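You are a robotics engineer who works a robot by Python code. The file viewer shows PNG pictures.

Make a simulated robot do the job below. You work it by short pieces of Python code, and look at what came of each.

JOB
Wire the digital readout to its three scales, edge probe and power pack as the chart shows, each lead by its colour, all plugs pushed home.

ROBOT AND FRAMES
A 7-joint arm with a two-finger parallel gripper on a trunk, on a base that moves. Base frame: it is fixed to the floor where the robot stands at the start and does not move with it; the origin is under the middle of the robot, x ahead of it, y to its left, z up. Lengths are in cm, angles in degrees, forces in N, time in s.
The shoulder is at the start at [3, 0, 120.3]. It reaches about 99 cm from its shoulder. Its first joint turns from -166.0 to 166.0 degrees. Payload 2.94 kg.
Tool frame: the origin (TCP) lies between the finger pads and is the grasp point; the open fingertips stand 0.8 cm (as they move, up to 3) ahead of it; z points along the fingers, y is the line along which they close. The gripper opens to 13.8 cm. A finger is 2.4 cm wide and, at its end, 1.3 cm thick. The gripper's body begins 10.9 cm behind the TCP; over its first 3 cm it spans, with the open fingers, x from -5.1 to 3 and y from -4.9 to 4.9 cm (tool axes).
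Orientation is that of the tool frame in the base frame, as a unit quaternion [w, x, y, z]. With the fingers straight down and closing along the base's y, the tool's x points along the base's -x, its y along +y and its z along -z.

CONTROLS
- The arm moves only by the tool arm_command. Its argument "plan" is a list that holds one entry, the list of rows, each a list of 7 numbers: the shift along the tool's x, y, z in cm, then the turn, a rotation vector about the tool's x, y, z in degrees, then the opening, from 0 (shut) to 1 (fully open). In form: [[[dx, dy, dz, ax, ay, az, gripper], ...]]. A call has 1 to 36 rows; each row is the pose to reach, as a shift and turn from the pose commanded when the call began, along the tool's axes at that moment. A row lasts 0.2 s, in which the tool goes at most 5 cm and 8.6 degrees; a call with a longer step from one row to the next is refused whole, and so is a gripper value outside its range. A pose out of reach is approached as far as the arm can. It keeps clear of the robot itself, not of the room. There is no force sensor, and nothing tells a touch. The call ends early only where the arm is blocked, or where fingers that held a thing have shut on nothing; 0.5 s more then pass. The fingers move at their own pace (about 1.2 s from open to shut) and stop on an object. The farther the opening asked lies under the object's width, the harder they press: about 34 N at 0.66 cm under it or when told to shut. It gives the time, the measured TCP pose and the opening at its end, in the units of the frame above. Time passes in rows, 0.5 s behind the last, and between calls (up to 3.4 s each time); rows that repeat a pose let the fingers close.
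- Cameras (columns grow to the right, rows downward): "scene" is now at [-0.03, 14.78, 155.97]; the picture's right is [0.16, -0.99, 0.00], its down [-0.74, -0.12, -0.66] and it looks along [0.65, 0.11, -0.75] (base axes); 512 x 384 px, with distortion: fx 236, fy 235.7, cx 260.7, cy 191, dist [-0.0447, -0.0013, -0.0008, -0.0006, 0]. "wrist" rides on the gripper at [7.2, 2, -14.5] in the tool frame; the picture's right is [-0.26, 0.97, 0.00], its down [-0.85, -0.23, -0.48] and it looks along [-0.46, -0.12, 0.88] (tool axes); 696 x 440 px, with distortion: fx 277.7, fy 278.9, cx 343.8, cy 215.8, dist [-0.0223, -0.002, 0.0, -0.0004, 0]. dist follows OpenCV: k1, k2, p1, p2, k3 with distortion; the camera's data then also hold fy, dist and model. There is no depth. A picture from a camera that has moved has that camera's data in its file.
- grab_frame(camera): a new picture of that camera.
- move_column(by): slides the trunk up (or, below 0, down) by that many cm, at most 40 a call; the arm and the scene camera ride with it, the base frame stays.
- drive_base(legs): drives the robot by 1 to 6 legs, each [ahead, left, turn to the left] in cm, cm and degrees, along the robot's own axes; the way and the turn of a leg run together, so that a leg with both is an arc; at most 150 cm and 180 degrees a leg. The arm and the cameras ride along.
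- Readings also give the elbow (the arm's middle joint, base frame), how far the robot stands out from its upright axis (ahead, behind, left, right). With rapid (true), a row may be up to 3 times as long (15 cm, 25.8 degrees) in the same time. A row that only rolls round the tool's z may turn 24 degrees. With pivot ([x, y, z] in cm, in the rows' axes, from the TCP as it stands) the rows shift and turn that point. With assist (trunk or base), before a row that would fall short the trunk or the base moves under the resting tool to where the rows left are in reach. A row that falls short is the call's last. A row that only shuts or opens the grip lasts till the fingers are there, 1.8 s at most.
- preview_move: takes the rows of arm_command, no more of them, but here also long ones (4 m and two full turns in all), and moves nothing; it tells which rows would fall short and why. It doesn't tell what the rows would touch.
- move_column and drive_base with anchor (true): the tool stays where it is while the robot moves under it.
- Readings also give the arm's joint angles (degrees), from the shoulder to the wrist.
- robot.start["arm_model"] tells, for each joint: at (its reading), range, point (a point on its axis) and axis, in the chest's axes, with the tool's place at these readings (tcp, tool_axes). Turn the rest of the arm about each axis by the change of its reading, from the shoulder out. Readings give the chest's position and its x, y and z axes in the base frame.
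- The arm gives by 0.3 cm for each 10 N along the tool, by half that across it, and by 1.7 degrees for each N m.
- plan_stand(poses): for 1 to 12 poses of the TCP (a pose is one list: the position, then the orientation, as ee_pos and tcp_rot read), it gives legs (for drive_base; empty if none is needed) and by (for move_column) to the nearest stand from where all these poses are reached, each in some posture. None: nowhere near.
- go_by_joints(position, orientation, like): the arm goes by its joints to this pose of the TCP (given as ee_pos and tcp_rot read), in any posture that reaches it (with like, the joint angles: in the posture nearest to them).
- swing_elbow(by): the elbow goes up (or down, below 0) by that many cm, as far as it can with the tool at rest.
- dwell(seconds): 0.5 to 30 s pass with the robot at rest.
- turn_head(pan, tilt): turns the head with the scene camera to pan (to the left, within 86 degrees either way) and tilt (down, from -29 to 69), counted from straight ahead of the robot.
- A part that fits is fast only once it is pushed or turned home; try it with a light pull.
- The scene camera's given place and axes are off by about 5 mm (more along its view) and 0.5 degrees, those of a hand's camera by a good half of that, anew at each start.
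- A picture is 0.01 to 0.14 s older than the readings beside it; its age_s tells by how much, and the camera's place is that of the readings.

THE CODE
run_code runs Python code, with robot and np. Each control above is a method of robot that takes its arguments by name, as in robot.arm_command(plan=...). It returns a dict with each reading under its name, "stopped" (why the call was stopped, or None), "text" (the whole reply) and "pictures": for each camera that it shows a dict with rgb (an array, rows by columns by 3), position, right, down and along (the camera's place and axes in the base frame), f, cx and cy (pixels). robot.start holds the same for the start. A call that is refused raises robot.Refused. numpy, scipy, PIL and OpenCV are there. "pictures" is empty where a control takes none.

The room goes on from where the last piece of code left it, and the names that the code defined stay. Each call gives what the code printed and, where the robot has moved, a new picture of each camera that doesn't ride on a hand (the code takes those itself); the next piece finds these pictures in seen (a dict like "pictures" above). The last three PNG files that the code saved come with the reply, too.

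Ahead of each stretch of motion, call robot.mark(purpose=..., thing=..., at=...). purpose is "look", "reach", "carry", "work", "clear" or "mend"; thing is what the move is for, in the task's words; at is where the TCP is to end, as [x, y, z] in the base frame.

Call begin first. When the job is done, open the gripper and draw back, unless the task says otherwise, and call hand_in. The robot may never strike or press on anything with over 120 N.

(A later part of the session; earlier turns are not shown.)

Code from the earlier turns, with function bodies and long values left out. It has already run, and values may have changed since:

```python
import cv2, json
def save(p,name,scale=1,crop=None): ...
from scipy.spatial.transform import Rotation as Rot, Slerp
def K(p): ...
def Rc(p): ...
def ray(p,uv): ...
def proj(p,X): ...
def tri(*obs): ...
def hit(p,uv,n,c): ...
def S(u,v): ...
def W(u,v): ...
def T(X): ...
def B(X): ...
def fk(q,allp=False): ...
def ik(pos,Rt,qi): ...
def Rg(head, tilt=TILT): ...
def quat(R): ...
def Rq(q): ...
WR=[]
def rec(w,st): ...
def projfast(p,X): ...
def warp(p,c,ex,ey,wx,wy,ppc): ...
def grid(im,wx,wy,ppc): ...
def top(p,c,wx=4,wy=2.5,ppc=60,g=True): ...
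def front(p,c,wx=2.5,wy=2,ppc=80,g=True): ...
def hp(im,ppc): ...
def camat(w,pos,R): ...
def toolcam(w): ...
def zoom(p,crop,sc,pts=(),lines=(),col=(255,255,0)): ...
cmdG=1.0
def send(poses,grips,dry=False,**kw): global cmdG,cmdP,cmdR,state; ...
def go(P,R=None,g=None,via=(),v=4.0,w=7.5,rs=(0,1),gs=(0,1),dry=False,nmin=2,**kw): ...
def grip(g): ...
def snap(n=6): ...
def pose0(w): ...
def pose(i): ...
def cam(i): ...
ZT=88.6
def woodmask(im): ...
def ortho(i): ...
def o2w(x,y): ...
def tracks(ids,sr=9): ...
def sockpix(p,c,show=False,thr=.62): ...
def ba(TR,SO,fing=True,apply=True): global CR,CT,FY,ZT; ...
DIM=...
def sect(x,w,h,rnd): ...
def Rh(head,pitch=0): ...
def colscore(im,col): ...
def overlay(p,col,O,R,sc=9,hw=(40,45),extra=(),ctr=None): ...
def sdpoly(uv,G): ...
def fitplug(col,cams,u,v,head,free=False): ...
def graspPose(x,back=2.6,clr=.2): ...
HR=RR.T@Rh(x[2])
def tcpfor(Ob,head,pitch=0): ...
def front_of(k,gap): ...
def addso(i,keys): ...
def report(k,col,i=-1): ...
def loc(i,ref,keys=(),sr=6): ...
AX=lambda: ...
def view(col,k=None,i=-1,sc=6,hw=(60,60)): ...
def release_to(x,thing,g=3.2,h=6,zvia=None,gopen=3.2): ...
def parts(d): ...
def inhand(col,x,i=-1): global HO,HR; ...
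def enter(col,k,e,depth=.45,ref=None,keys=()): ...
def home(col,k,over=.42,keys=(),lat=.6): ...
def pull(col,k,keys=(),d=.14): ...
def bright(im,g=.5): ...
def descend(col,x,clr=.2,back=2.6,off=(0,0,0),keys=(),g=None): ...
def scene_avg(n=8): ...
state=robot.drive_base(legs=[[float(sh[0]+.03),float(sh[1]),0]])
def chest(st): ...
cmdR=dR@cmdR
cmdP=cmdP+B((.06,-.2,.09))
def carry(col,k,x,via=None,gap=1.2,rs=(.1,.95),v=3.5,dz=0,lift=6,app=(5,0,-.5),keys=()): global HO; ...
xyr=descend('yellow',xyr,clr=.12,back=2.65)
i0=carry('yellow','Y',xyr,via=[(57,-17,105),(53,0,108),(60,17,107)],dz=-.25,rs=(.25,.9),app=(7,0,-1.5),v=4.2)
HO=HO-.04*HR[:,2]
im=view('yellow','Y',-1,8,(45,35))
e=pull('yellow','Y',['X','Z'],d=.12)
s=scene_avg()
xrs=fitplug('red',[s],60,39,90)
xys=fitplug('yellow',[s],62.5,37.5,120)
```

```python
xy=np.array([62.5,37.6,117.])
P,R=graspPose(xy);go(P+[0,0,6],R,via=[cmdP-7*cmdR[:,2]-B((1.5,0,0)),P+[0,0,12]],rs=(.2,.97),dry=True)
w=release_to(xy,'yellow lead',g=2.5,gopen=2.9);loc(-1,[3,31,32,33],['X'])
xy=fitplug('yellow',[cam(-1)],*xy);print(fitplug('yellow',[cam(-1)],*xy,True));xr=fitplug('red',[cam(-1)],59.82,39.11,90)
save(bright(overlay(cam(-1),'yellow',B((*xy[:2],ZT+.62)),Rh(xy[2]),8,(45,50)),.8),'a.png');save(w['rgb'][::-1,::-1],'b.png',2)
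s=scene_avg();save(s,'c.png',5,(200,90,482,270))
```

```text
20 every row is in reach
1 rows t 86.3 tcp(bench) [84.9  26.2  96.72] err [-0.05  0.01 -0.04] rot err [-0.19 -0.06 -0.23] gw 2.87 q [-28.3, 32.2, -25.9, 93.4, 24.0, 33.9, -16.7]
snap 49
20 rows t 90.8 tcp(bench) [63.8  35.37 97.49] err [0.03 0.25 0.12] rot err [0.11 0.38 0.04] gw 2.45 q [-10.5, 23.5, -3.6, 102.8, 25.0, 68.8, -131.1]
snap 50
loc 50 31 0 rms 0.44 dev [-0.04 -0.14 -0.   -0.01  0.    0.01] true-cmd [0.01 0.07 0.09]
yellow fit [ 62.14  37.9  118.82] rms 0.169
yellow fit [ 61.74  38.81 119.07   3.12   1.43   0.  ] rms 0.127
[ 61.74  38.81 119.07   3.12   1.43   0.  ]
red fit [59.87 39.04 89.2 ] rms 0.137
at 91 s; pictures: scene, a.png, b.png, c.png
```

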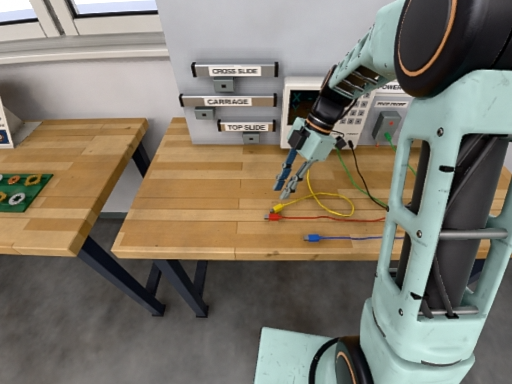

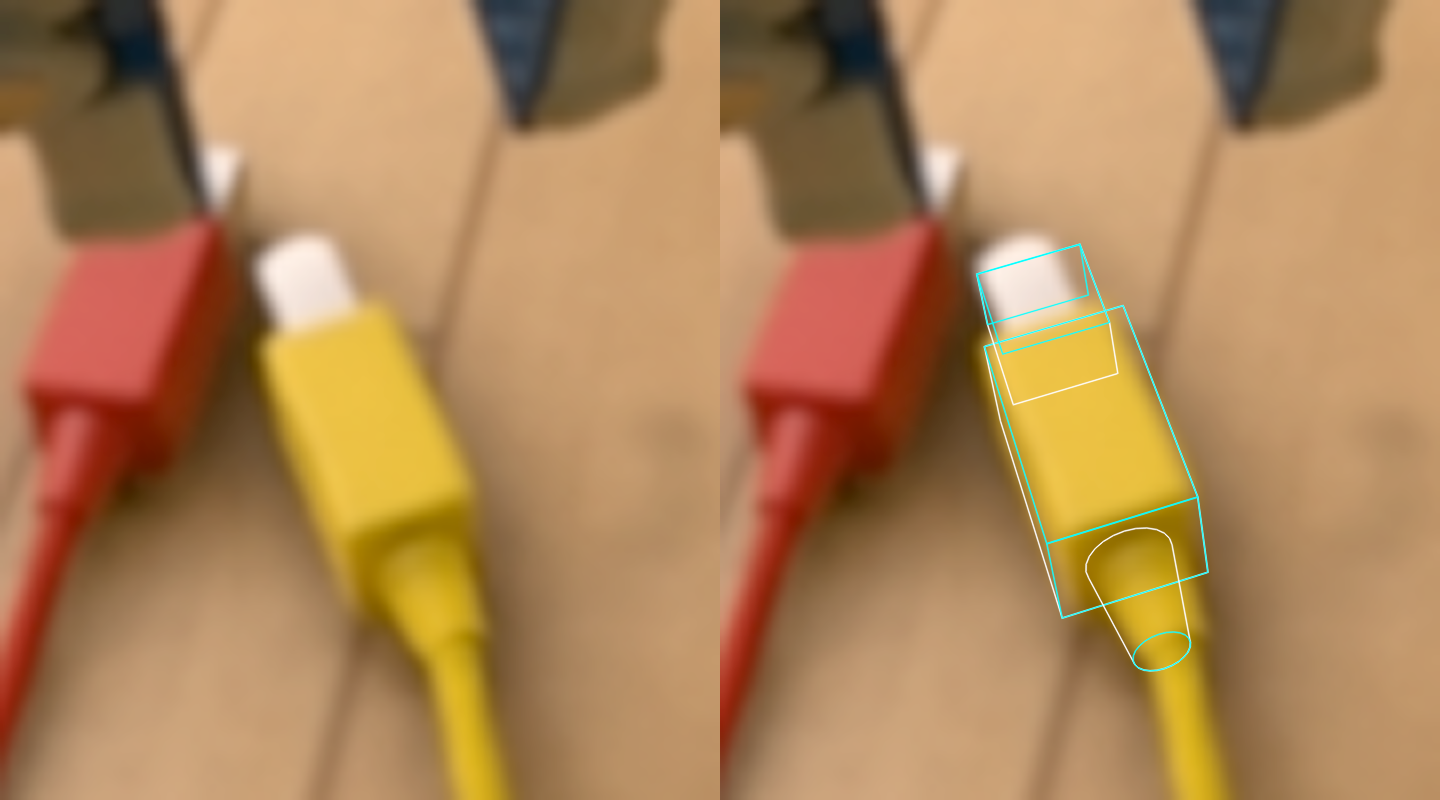

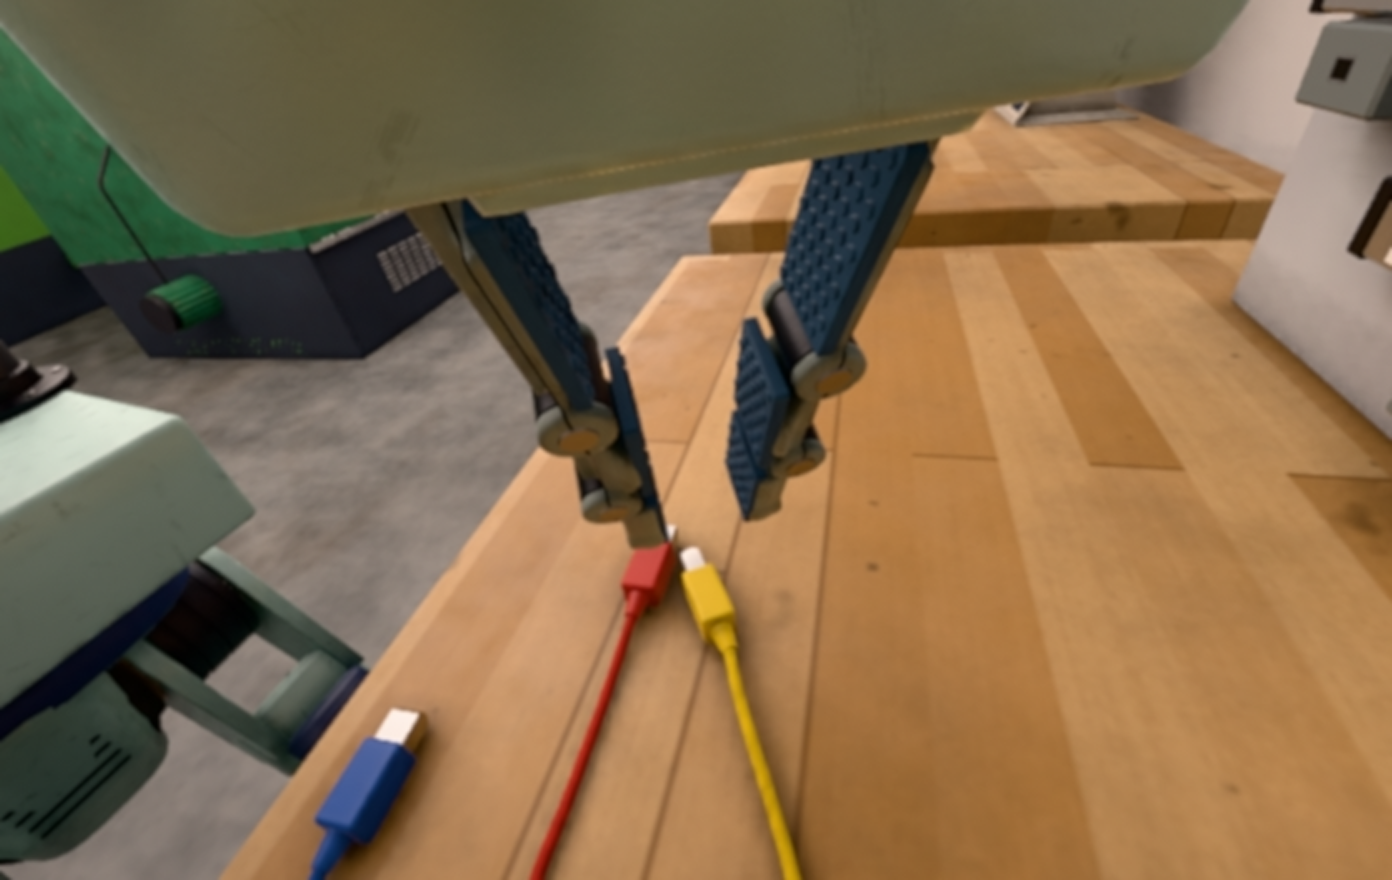

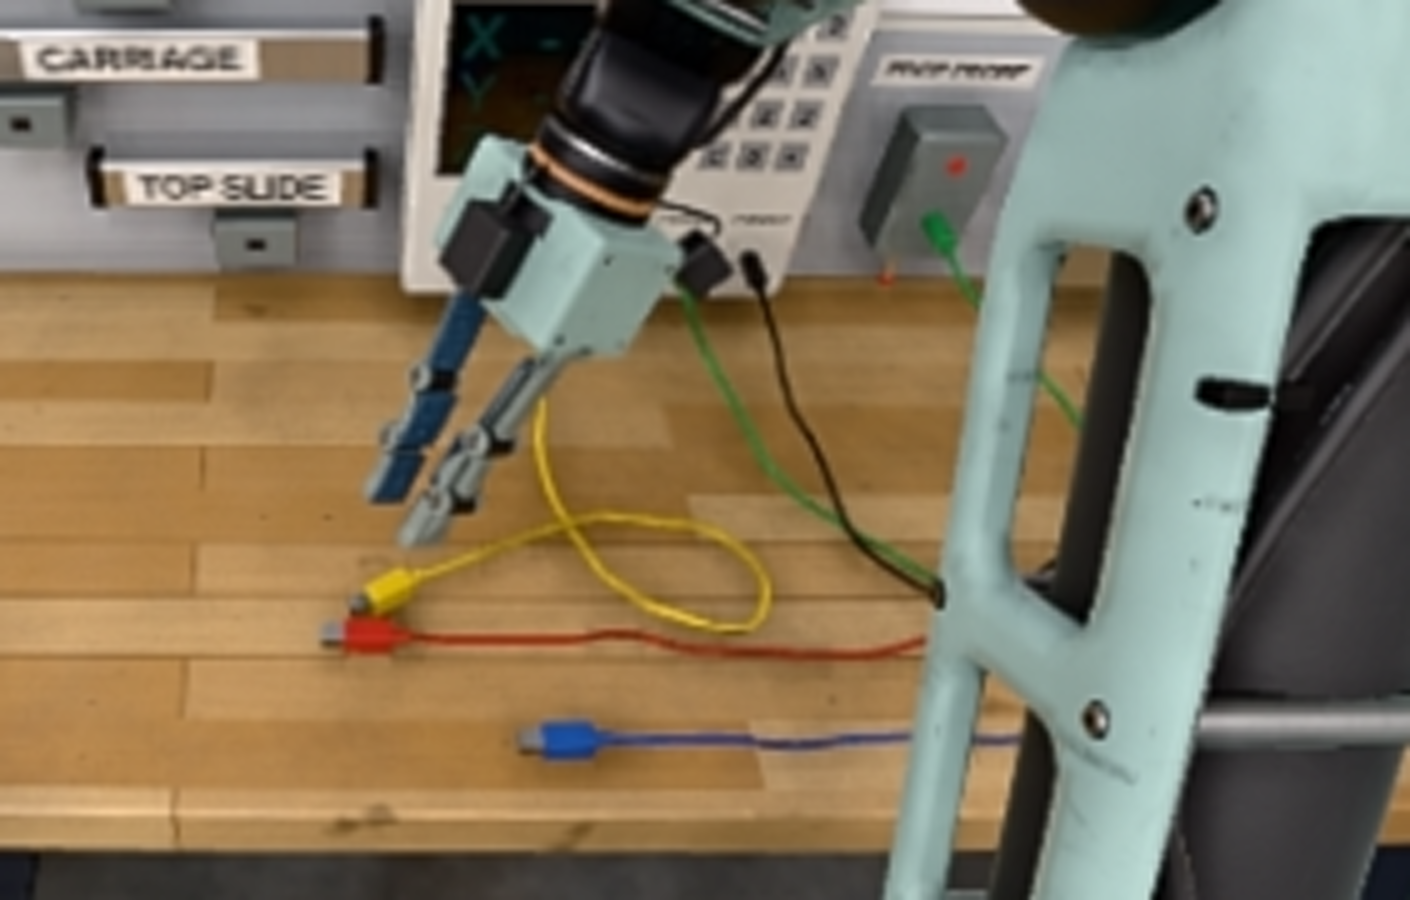

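```python
_cs=colscore
def colscore(im,col):
    if col.startswith('yellow'):
        f=im.astype(np.float32);r,g,b=f[...,0],f[...,1],f[...,2];return np.clip(((g-b)/np.maximum(r-b,8)-.57)/.15,0,1)*np.clip(((r-b)/(r+g+b+15)-.15)/.08,0,1)
    return _cs(im,col)
DIM['yellowS']=dict(DIM['yellow'],W=1.25,H=1.55,tw=.85,th=1.2)
xs=fitplug('yellowS',[cam(-1)],*xy)
save(bright(overlay(cam(-1),'yellowS',B((*xs[:2],ZT+.775)),Rh(xs[2]),9,(40,48)),.9),'a.png')
def footprint(p,x,g,back,z,wx=5,wy=5,ppc=80,dy=0):
    c=(x[0],x[1]-1.5*np.sign(x[2]),ZT+z);im=top(p,c,wx,wy,ppc);R=Rot.from_euler('z',x[2],degrees=True).as_matrix()[:2,:2]
    for s in(-1,1):
        q=np.array([[-back-.4,s*g/2+dy],[-back+2.2,s*g/2+dy],[-back+2.2,s*(g/2+1.3)+dy],[-back-.4,s*(g/2+1.3)+dy]])@R.T+x[:2]
        cv2.polylines(im,[np.c_[(c[1]+wx-q[:,1])*ppc,(c[0]+wy-q[:,0])*ppc].astype(np.int32)],True,(0,0,255),1)
    return im
save(footprint(cam(-1),xs,2.45,2.1,1.3,dy=-.25),'b.png')
```

```text
yellowS fit [ 62.18  37.67 120.83] rms 0.124
at 91 s; pictures: a.png, b.png
```

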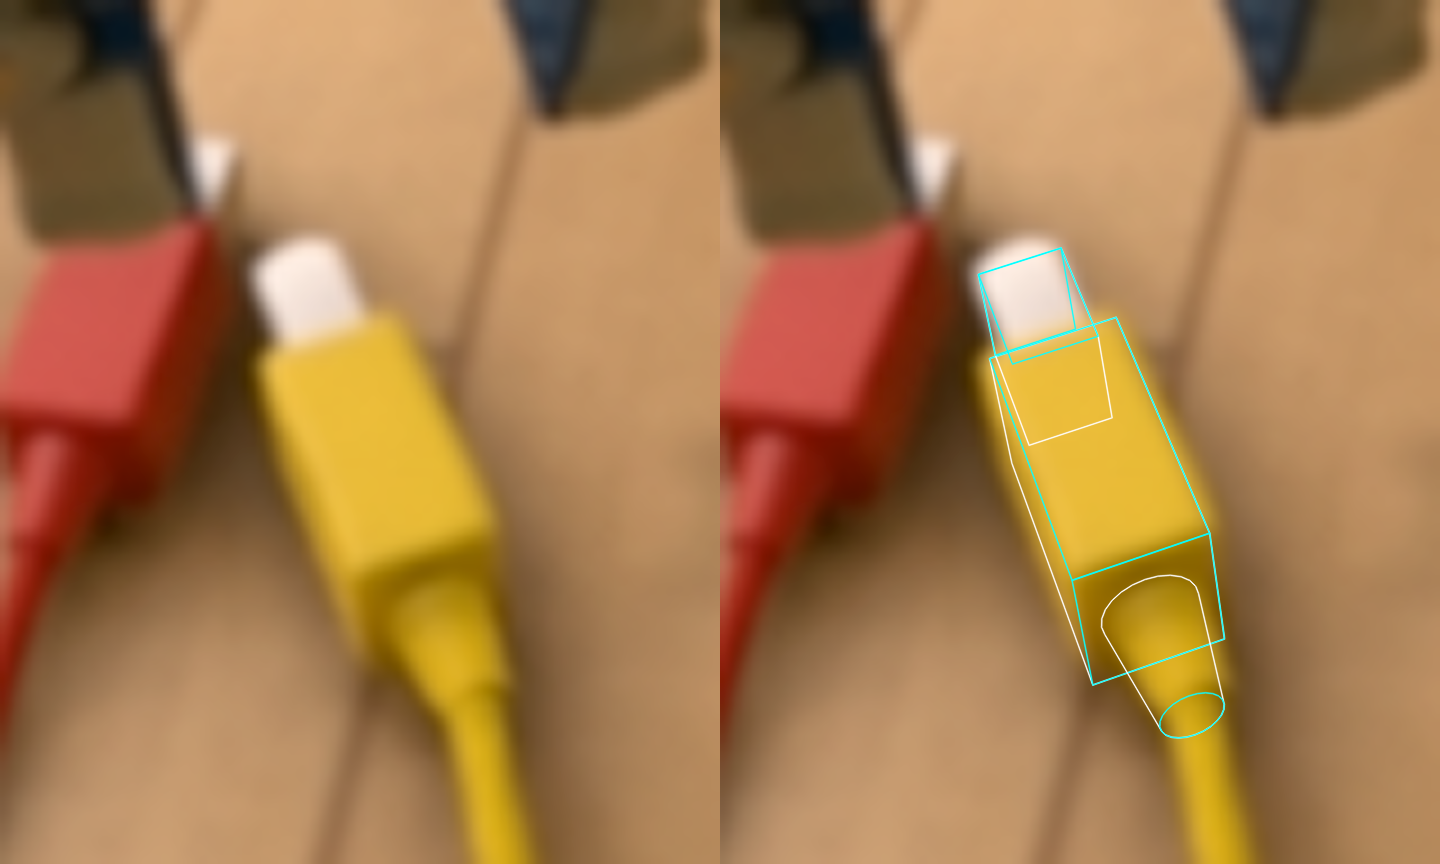

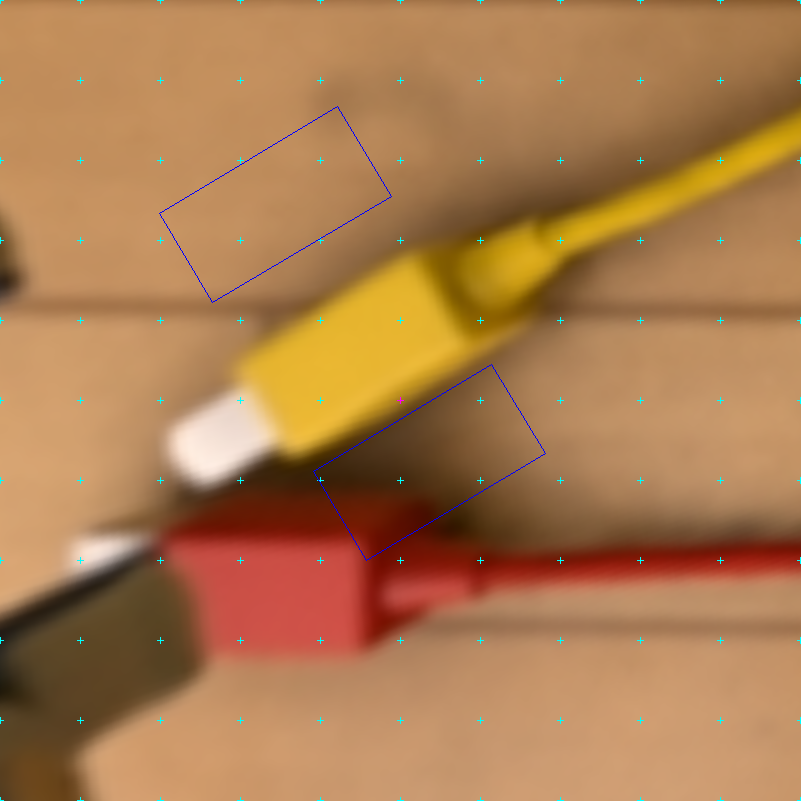

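```python
xs[2]=120.4
def rollpose(dy,h): P,R=graspPose(xs,1.9,h);return P+dy*Rh(xs[2])[:,1]-B((.02,.08,.1)),R
P,R=rollpose(-.25,1.1);robot.mark(purpose='mend',thing='yellow plug lying on its side',at=list(rollpose(-2.8,1.5)[0]))
go(P,R,v=2.2,via=[np.r_[P[:2],cmdP[2]-2]],rs=(0,.7));snap();loc(-1,[50]);xs=fitplug('yellowS',[cam(-1)],*xs);inhand('yellowS',xs)
im=overlay(cam(-1),'yellowS',B((*xs[:2],ZT+.775)),Rh(xs[2]),7,(50,45))
pp,RR=pose(-1);y0=((B((*xs[:2],ZT+.775))-1.9*Rh(xs[2])[:,0]-pp)@RR)[1];h0=(pp+RR@[1.2,0,3.02])[2]-ZT;gap=state['gripper_width']/2-.625-y0;print(gap,h0)
if .9<h0<1.3:
    ey=cmdR[:,1];ps=[(cmdP-ey*gap*.5,cmdR),(cmdP-ey*(gap+.08),cmdR)]
    for th in np.radians(np.arange(10,85,12)):
        dx=1.25-1.25*np.cos(th)+h0*np.sin(th);dz=(1.25*np.sin(th)+h0*np.cos(th)-h0)*.9
        ps.append((cmdP-ey*(gap+.08+dx)+[0,0,dz],cmdR))
    send(ps,[cmdG]*len(ps));w=snap();loc(-1,[51])
save(np.vstack([im,overlay(cam(-1),'yellowS',B((*xs[:2],ZT+.775)),Rh(xs[2]),7,(50,45),ctr=cmdP+cmdR@[0,1,4])]),'a.png')
```

```text
4 rows t 92.1 tcp(bench) [63.31 36.14 92.18] err [-0.11  0.23  0.01] rot err [ 0.09  0.3  -0.22] gw 2.45 q [-10.4, 28.2, -1.8, 105.3, 25.3, 62.5, -135.3]
snap 51
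loc 51 21 0 rms 0.44 dev [-0.04 -0.03  0.02 -0.   -0.01  0.04] true-cmd [-0.11  0.07  0.08]
yellowS fit [ 62.23  37.67 119.91] rms 0.14
plug in tool [-0.31  0.08  4.06] [-0.91 -0.    0.43] yaw off -0.2 corner h 1.08
0.509754680497599 1.0777198512054298
9 rows t 94.3 tcp(bench) [65.61 37.49 92.78] err [-0.17  0.19  0.33] rot err [-0.03  0.52 -0.17] gw 2.52 q [-13.2, 30.9, -3.4, 99.6, 25.9, 65.3, -133.2]
snap 52
loc 52 37 0 rms 0.55 dev [-0.12 -0.09 -0.   -0.    0.02 -0.05] true-cmd [-0.25  0.04  0.32]
at 94 s; pictures: scene, a.png
```

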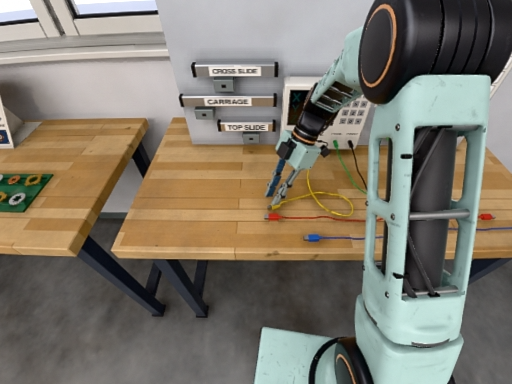

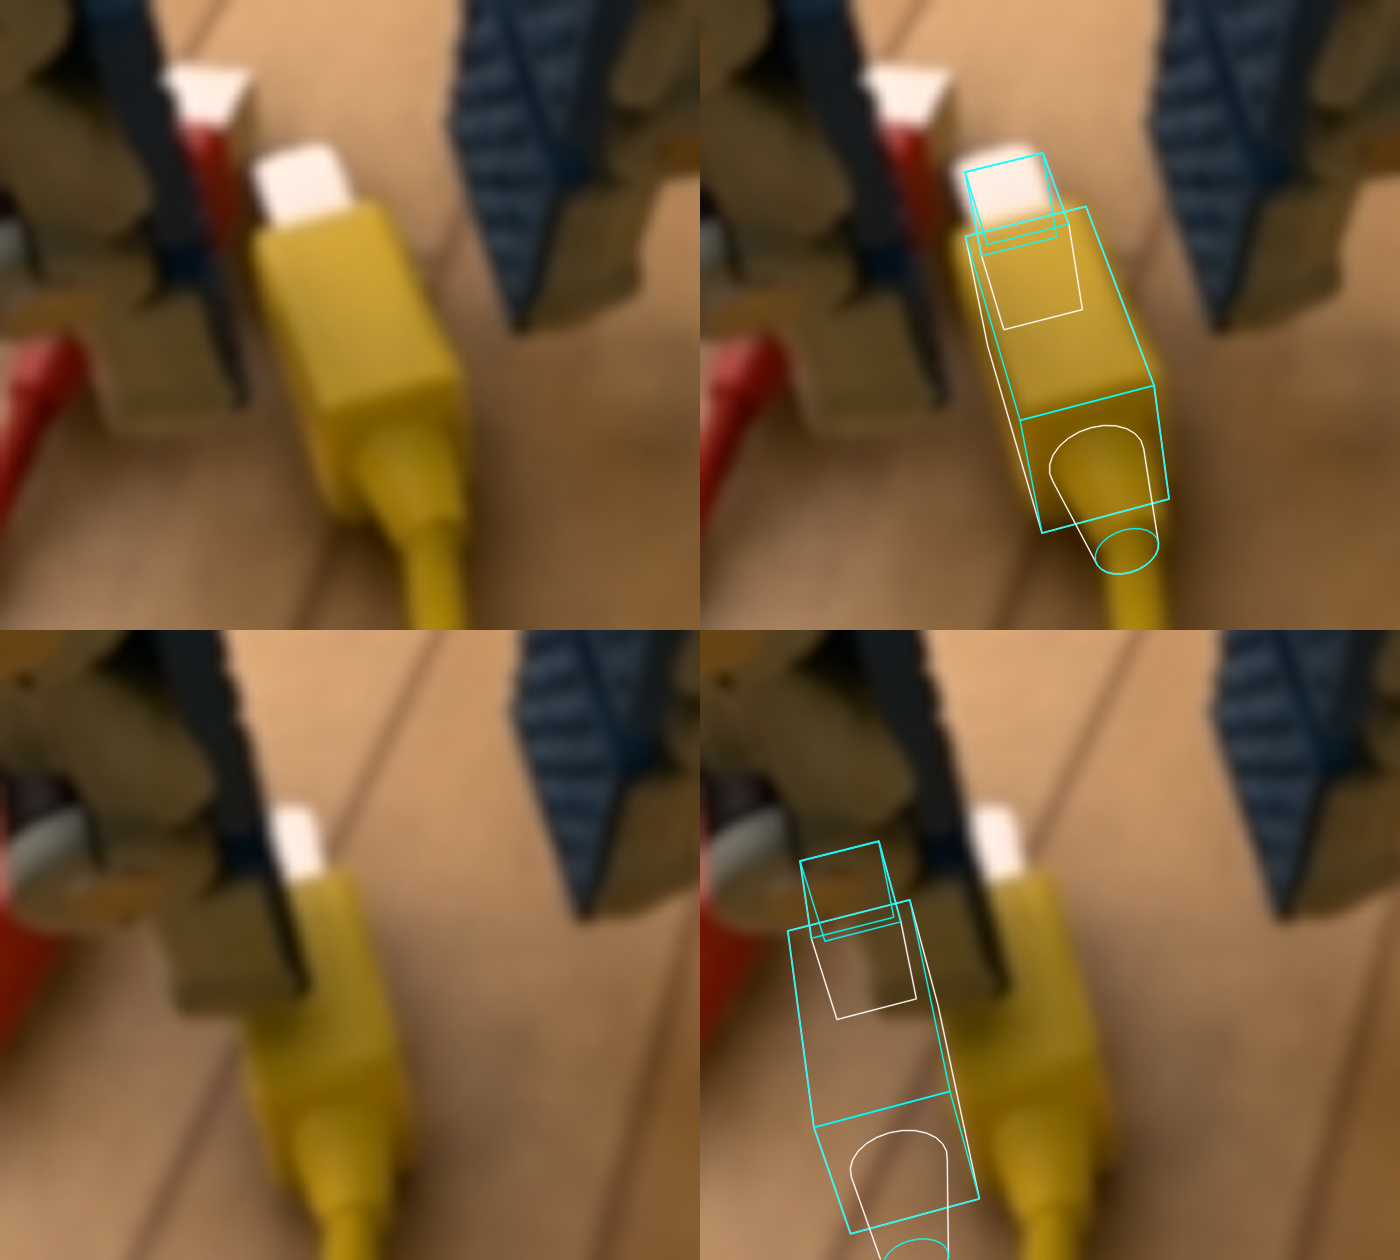

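```python
xy=fitplug('yellow',[cam(-1)],xs[0]+1.25,xs[1]+.7,118)
xy2=np.array([xs[0]+1.4*.867,xs[1]+1.4*.5+.05,119.])
save(np.vstack([overlay(cam(-1),'yellow',B((*x_[:2],ZT+.625)),Rh(x_[2]),8,(45,40)) for x_ in (xy,xy2)]),'a.png');print(xy2)
save(footprint(cam(-1),xy2,2.5,2.65,1.25),'b.png')
```

```text
yellow fit [ 63.39  38.53 116.17] rms 0.19
[ 63.45  38.42 119.  ]
at 94 s; pictures: a.png, b.png
```

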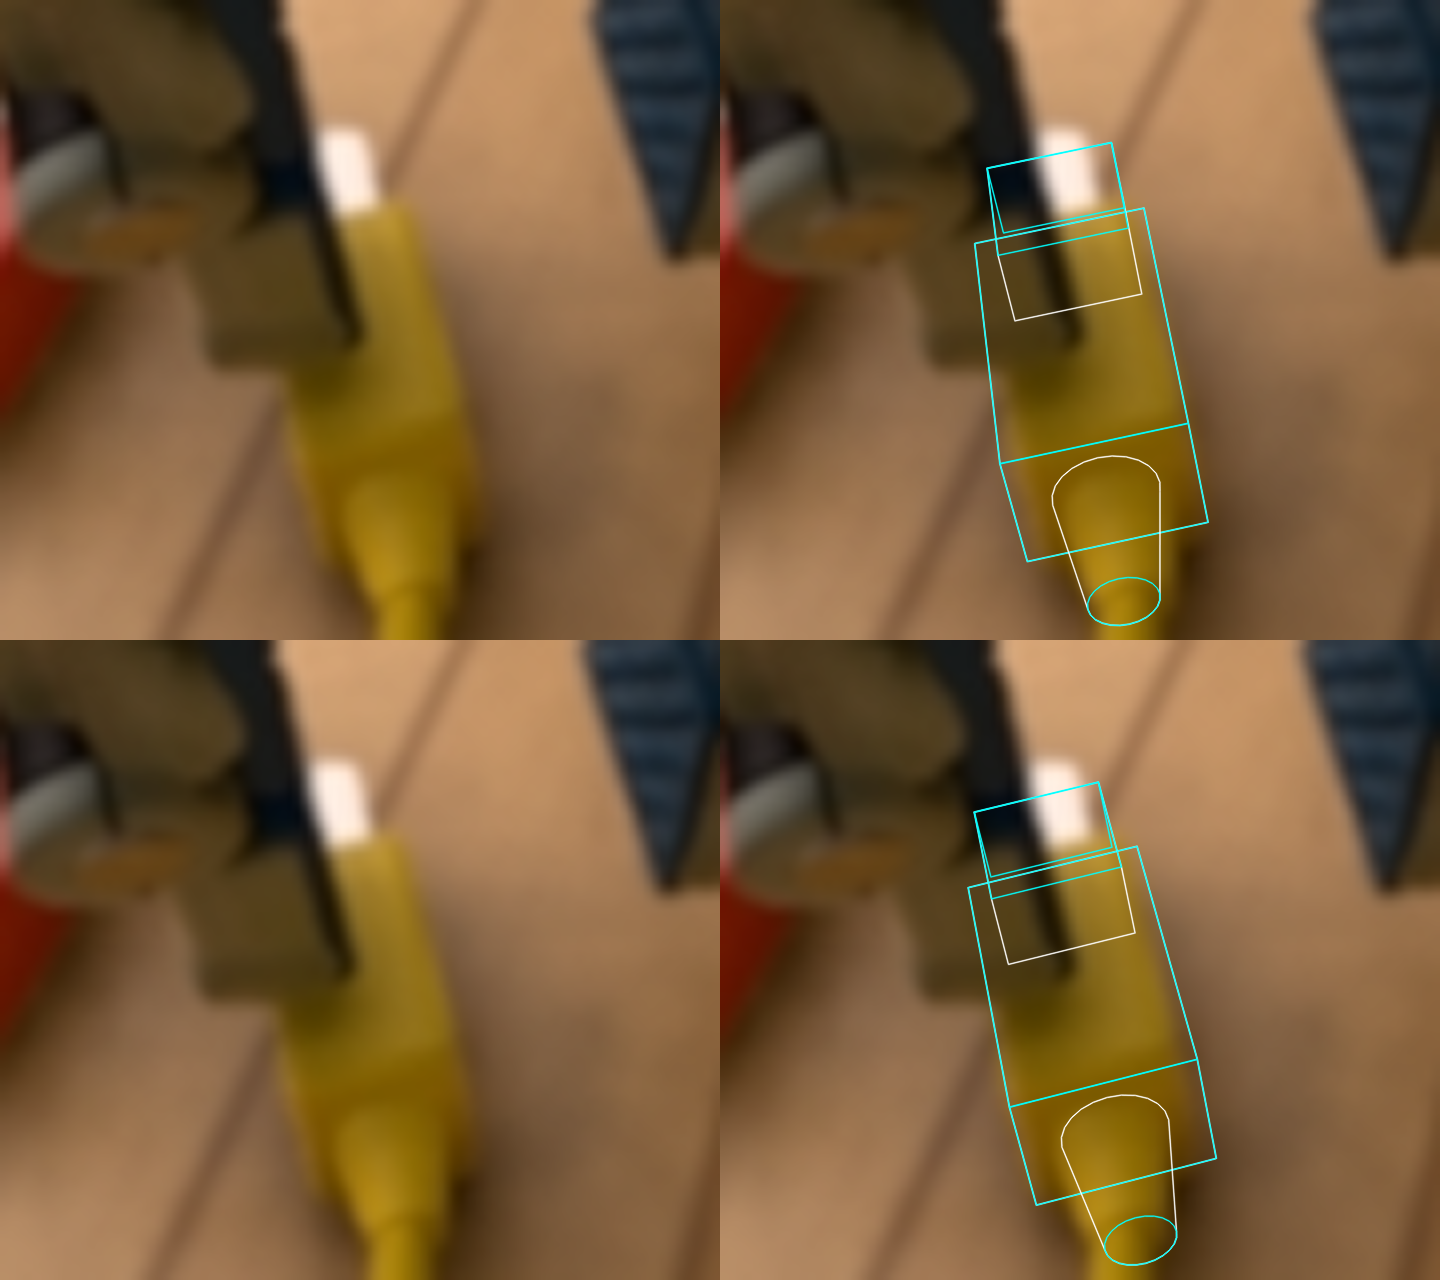

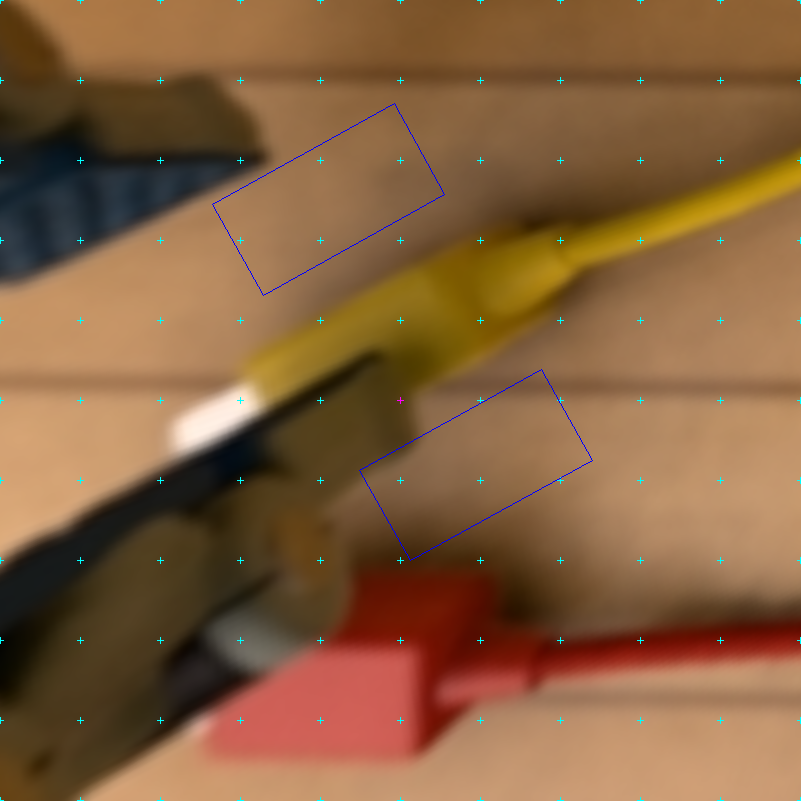

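```python
xs2=np.array([63.4,38.35,116.])
xs2=fitplug('yellowS',[cam(-1)],*xs2);xs3=np.array([63.33,38.42,116.5])
save(bright(np.vstack([overlay(cam(-1),'yellowS',B((*x_[:2],ZT+.775)),Rh(x_[2]),8,(45,40)) for x_ in (xs2,xs3)]),.8),'a.png')
pp,RR=pose(-1);print((pp+RR@[1.2,0,3.02])[2]-ZT)
s=scene_avg();save(top(s,(70,30,ZT+.3),35,22,20,False),'b.png')
```

```text
yellowS fit [ 63.6   38.31 114.95] rms 0.163
1.5998896371959148
at 94 s; pictures: a.png, b.png
```

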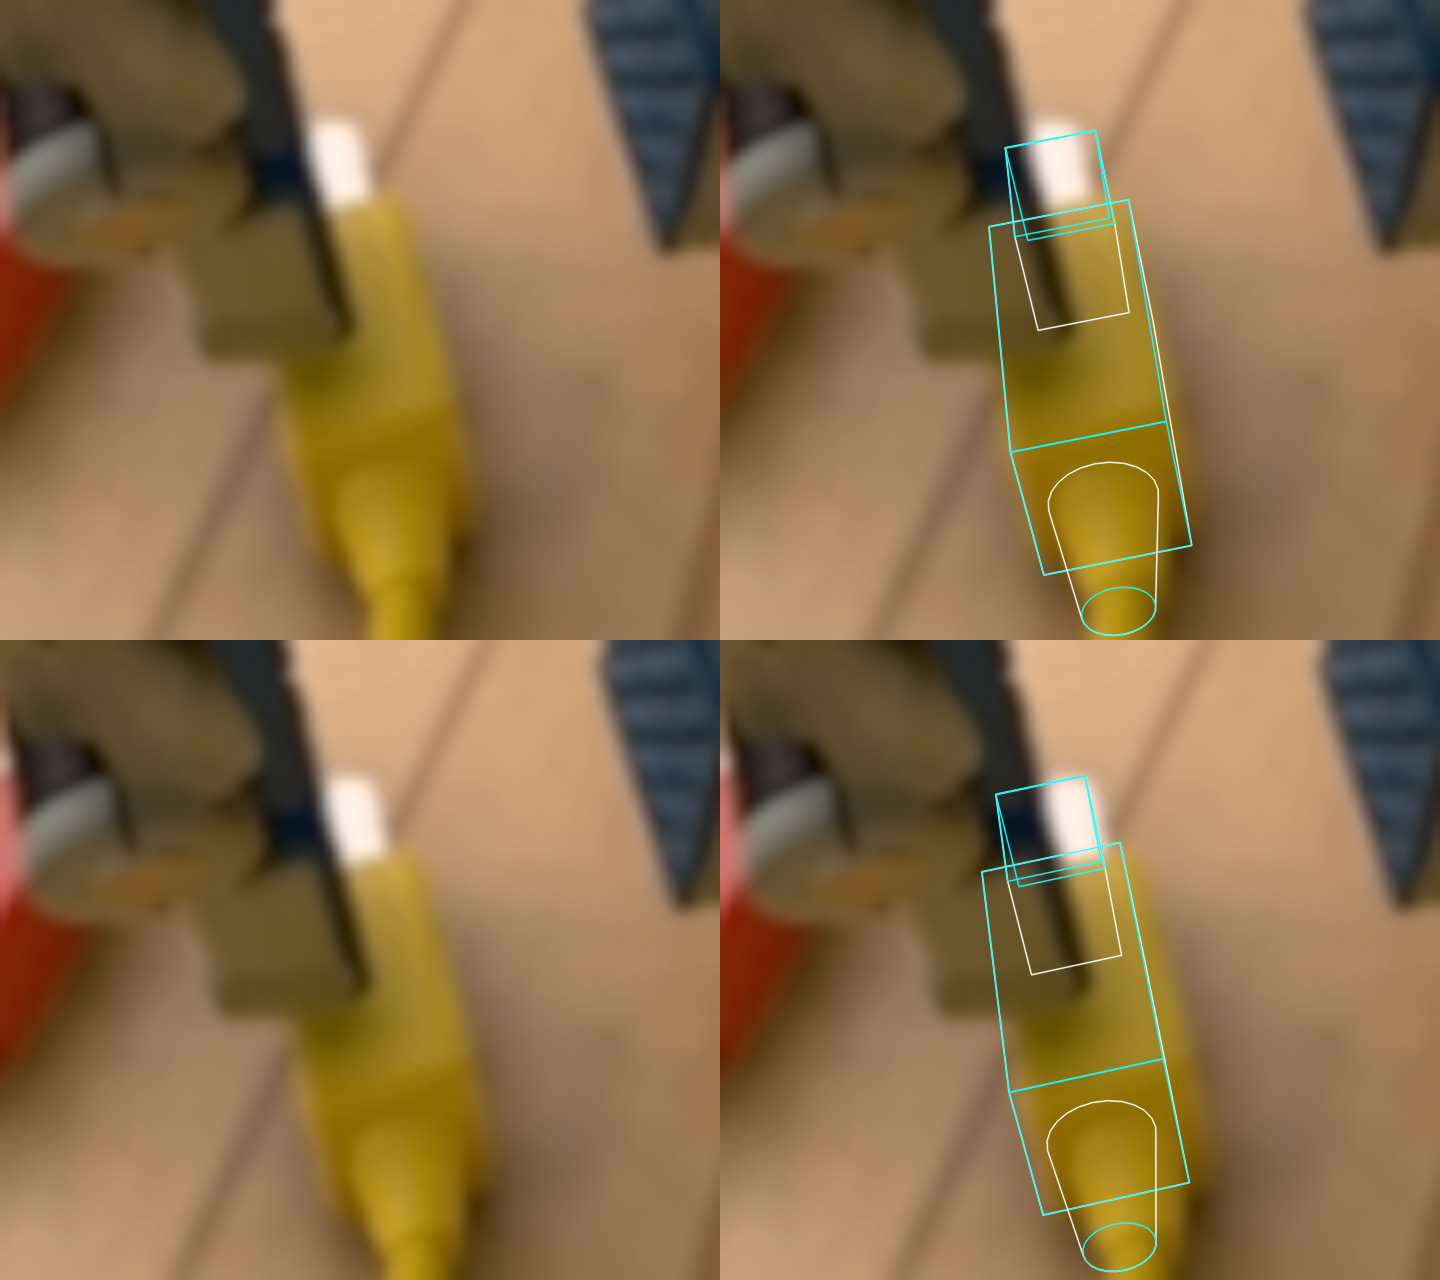

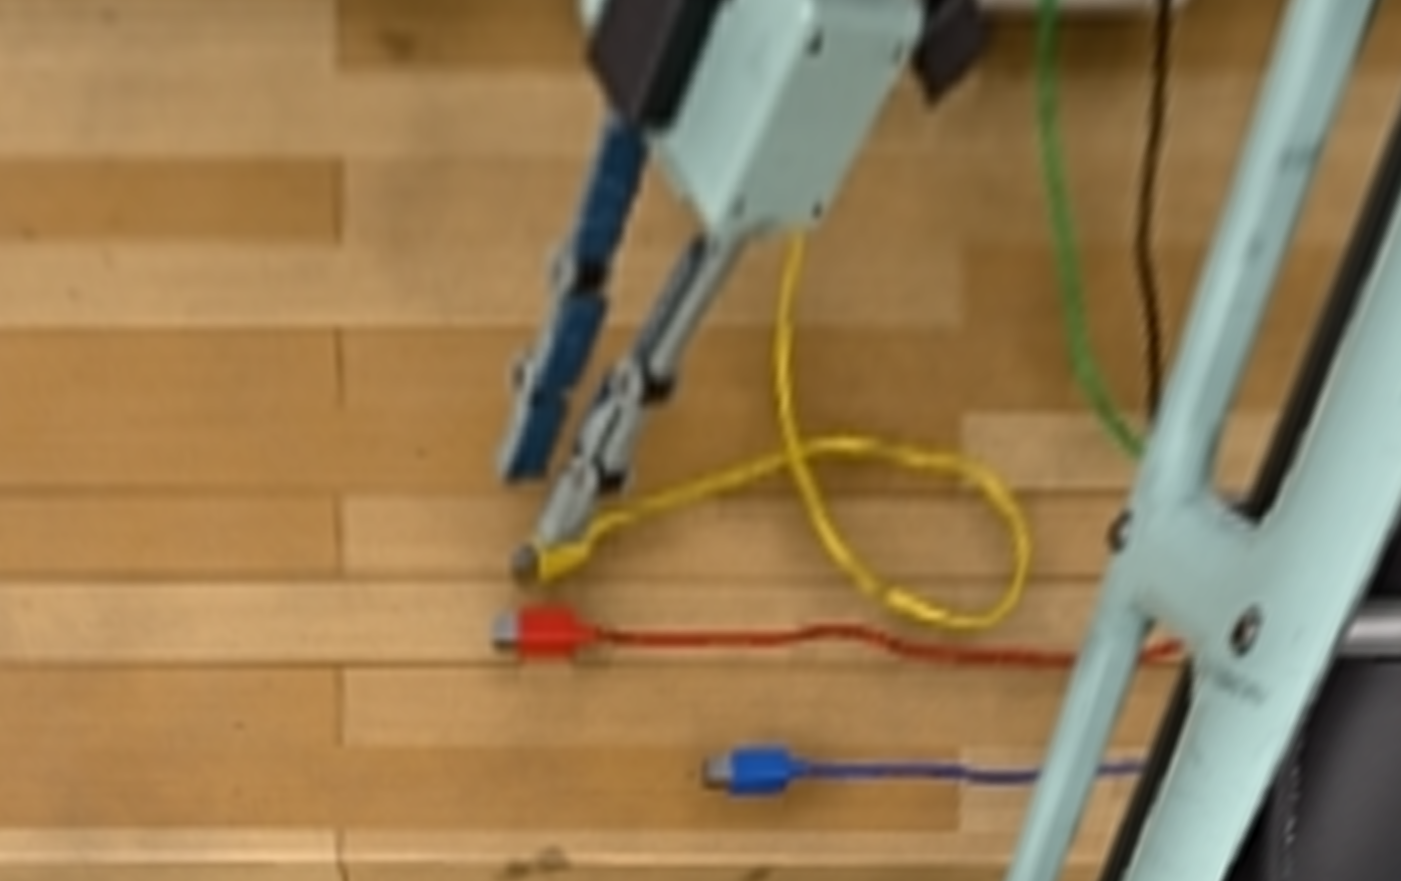

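```python
xs=np.array([63.52,38.36,116.])
P,R=graspPose(xs,2.6,.2);P=P-B((0,.08,.05));robot.mark(purpose='mend',thing='loop in the yellow lead',at=list(P))
go(P,R,v=1.2,via=[cmdP+[0,0,.5],np.r_[P[:2],cmdP[2]+.7],np.r_[P[:2],cmdP[2]-.2]],rs=(0,.7));snap();loc(-1,[51,52]);xs=fitplug('yellowS',[cam(-1)],*xs);inhand('yellowS',xs)
im=overlay(cam(-1),'yellowS',B((*xs[:2],ZT+.775)),Rh(xs[2]),7,(50,45));save(im,'a.png')
```

```text
5 rows t 95.6 tcp(bench) [64.71 35.97 91.37] err [-0.03  0.2   0.05] rot err [-0.17  0.1   0.17] gw 2.49 q [-11.5, 29.7, -3.8, 104.3, 27.5, 61.2, -133.7]
snap 53
loc 53 57 0 rms 0.53 dev [-0.04 -0.07  0.07  0.01  0.01 -0.02] true-cmd [-0.02  0.14  0.15]
yellowS fit [ 63.56  38.29 115.88] rms 0.141
plug in tool [-1.23 -0.01  3.62] [-0.91 -0.    0.42] yaw off -0.2 corner h 0.29
at 96 s; pictures: scene, a.png
```

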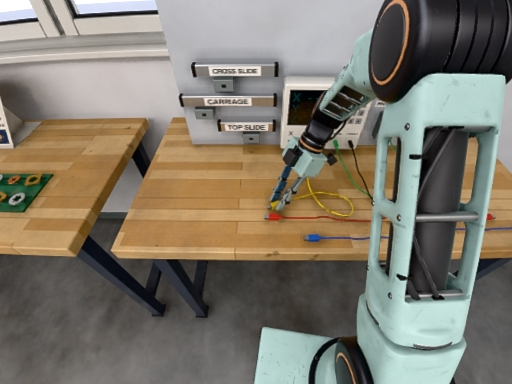

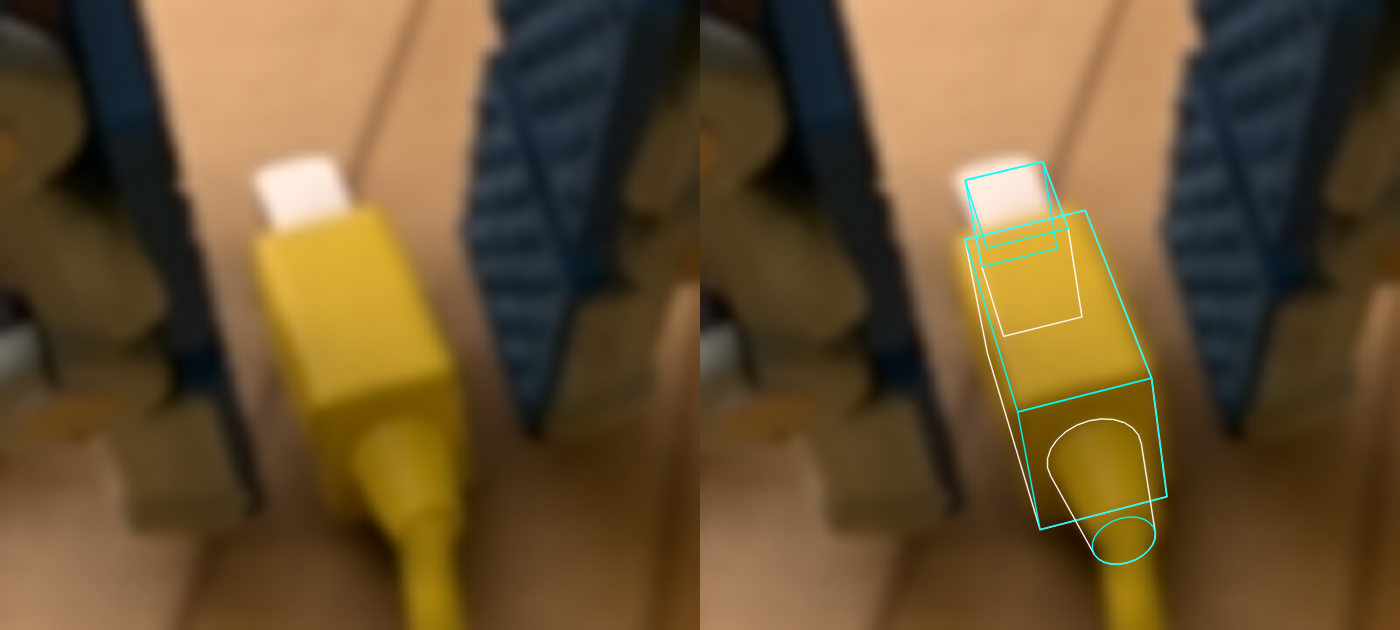

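```python
grip(0.);snap();zgr=cmdP[2]
P,R=tcpfor((74.5,68,ZT+.775+1.5),92);robot.mark(purpose='mend',thing='loop in the yellow lead',at=list(P-[0,0,1.5]))
go(P,R,via=[cmdP+B((1,1,7)),P+B((0,-3,6))],v=3,rs=(.1,.9));w=snap()
s=scene_avg();save(s,'c.png',5,(130,90,412,270));save(w['rgb'][::-1,::-1],'b.png',2)
```

```text
1 rows t 96.4 tcp(bench) [64.71 35.97 91.37] err [-0.03  0.2   0.05] rot err [-0.17  0.1   0.17] gw 1.4 q [-11.5, 29.7, -3.8, 104.3, 27.5, 61.2, -133.8]
snap 54
15 rows t 99.8 tcp(bench) [74.58 65.46 92.96] err [-0.01  0.1  -0.01] rot err [0.15 0.42 0.23] gw 1.4 q [-37.6, 45.5, -1.9, 72.7, 29.8, 54.6, -80.6]
snap 55
at 100 s; pictures: scene, c.png, b.png
```

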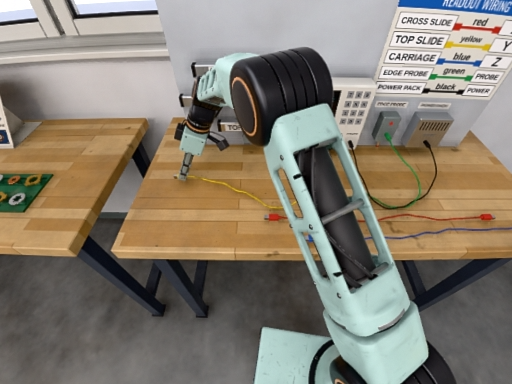

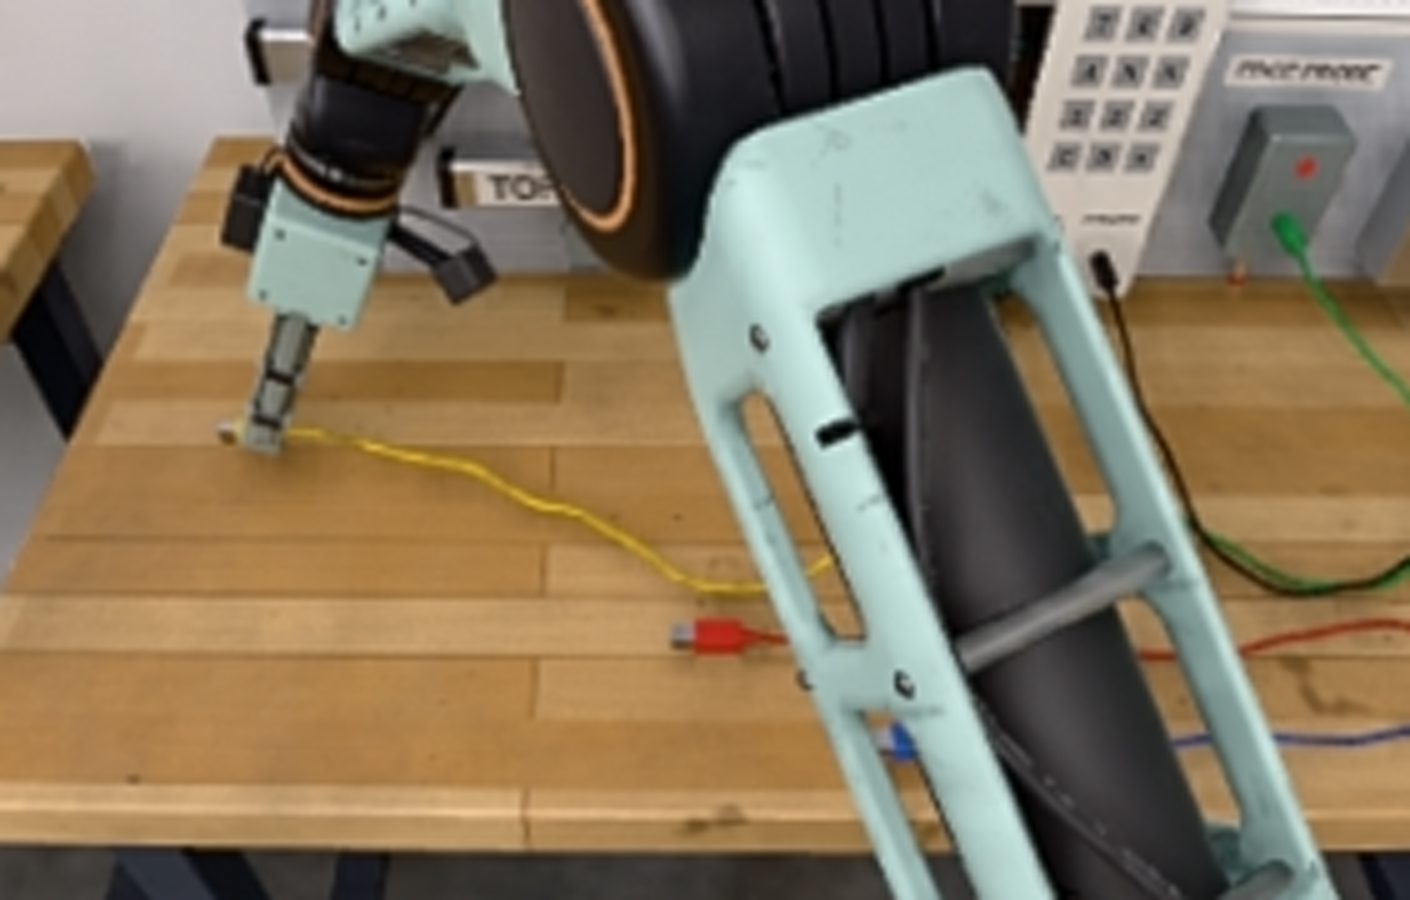

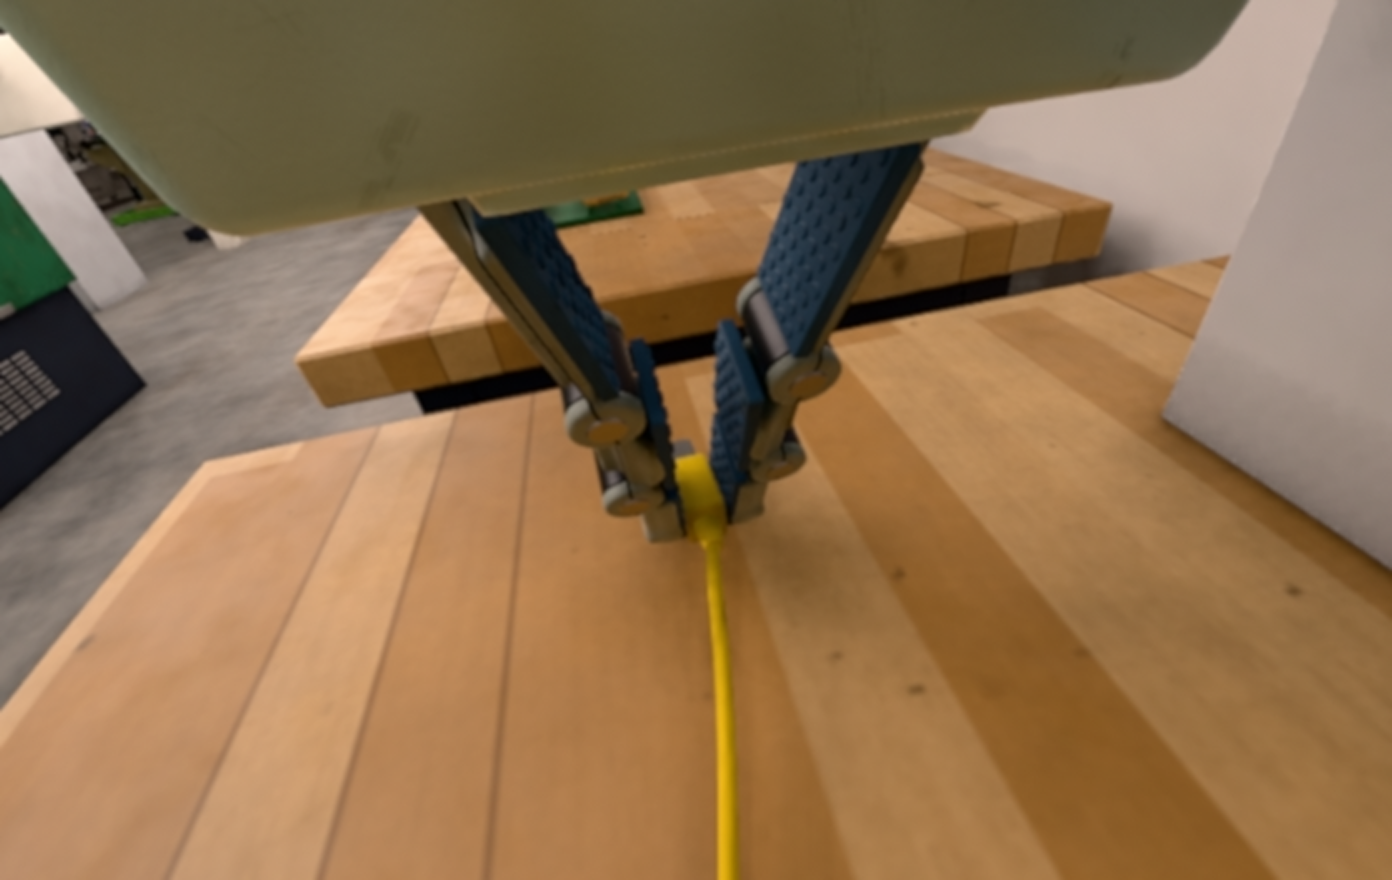

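```python
DIM['yellowS'].update(W=1.36,H=1.58)
pp,RR=pose(-1);hb=(pp+RR@[1.2,0,3.02])[2]-ZT-.29;print(hb)
robot.mark(purpose='mend',thing='yellow plug lying on its side',at=list(cmdP+B((3,1,0))))
go(cmdP-[0,0,hb-.02],v=.8);grip(2.9/13.8);snap();loc(-1,[55])
xs=fitplug('yellowS',[cam(-1)],74.5,68,92);inhand('yellowS',xs)
im=overlay(cam(-1),'yellowS',B((*xs[:2],ZT+.79)),Rh(xs[2]),7,(50,45));save(im,'a.png')
```

```text
1.530637971623924
4 rows t 100.9 tcp(bench) [74.71 65.52 91.56] err [0.12 0.16 0.1 ] rot err [-0.01  0.43  0.24] gw 1.4 q [-37.3, 46.6, -1.4, 73.3, 30.0, 53.1, -81.4]
1 rows t 101.4 tcp(bench) [74.54 65.6  91.45] err [-0.05  0.24 -0.01] rot err [0.07 0.38 0.06] gw 2.87 q [-37.3, 46.6, -1.4, 73.3, 30.0, 53.2, -81.4]
snap 56
loc 56 27 0 rms 0.69 dev [ 0.05 -0.06  0.07  0.   -0.03  0.02] true-cmd [0.04 0.08 0.1 ]
yellowS fit [75.08 68.37 80.8 ] rms 0.131
plug in tool [-1.44 -0.57  3.8 ] [-0.89 -0.2   0.41] yaw off -11.2 corner h 0.38
at 102 s; pictures: scene, a.png
```

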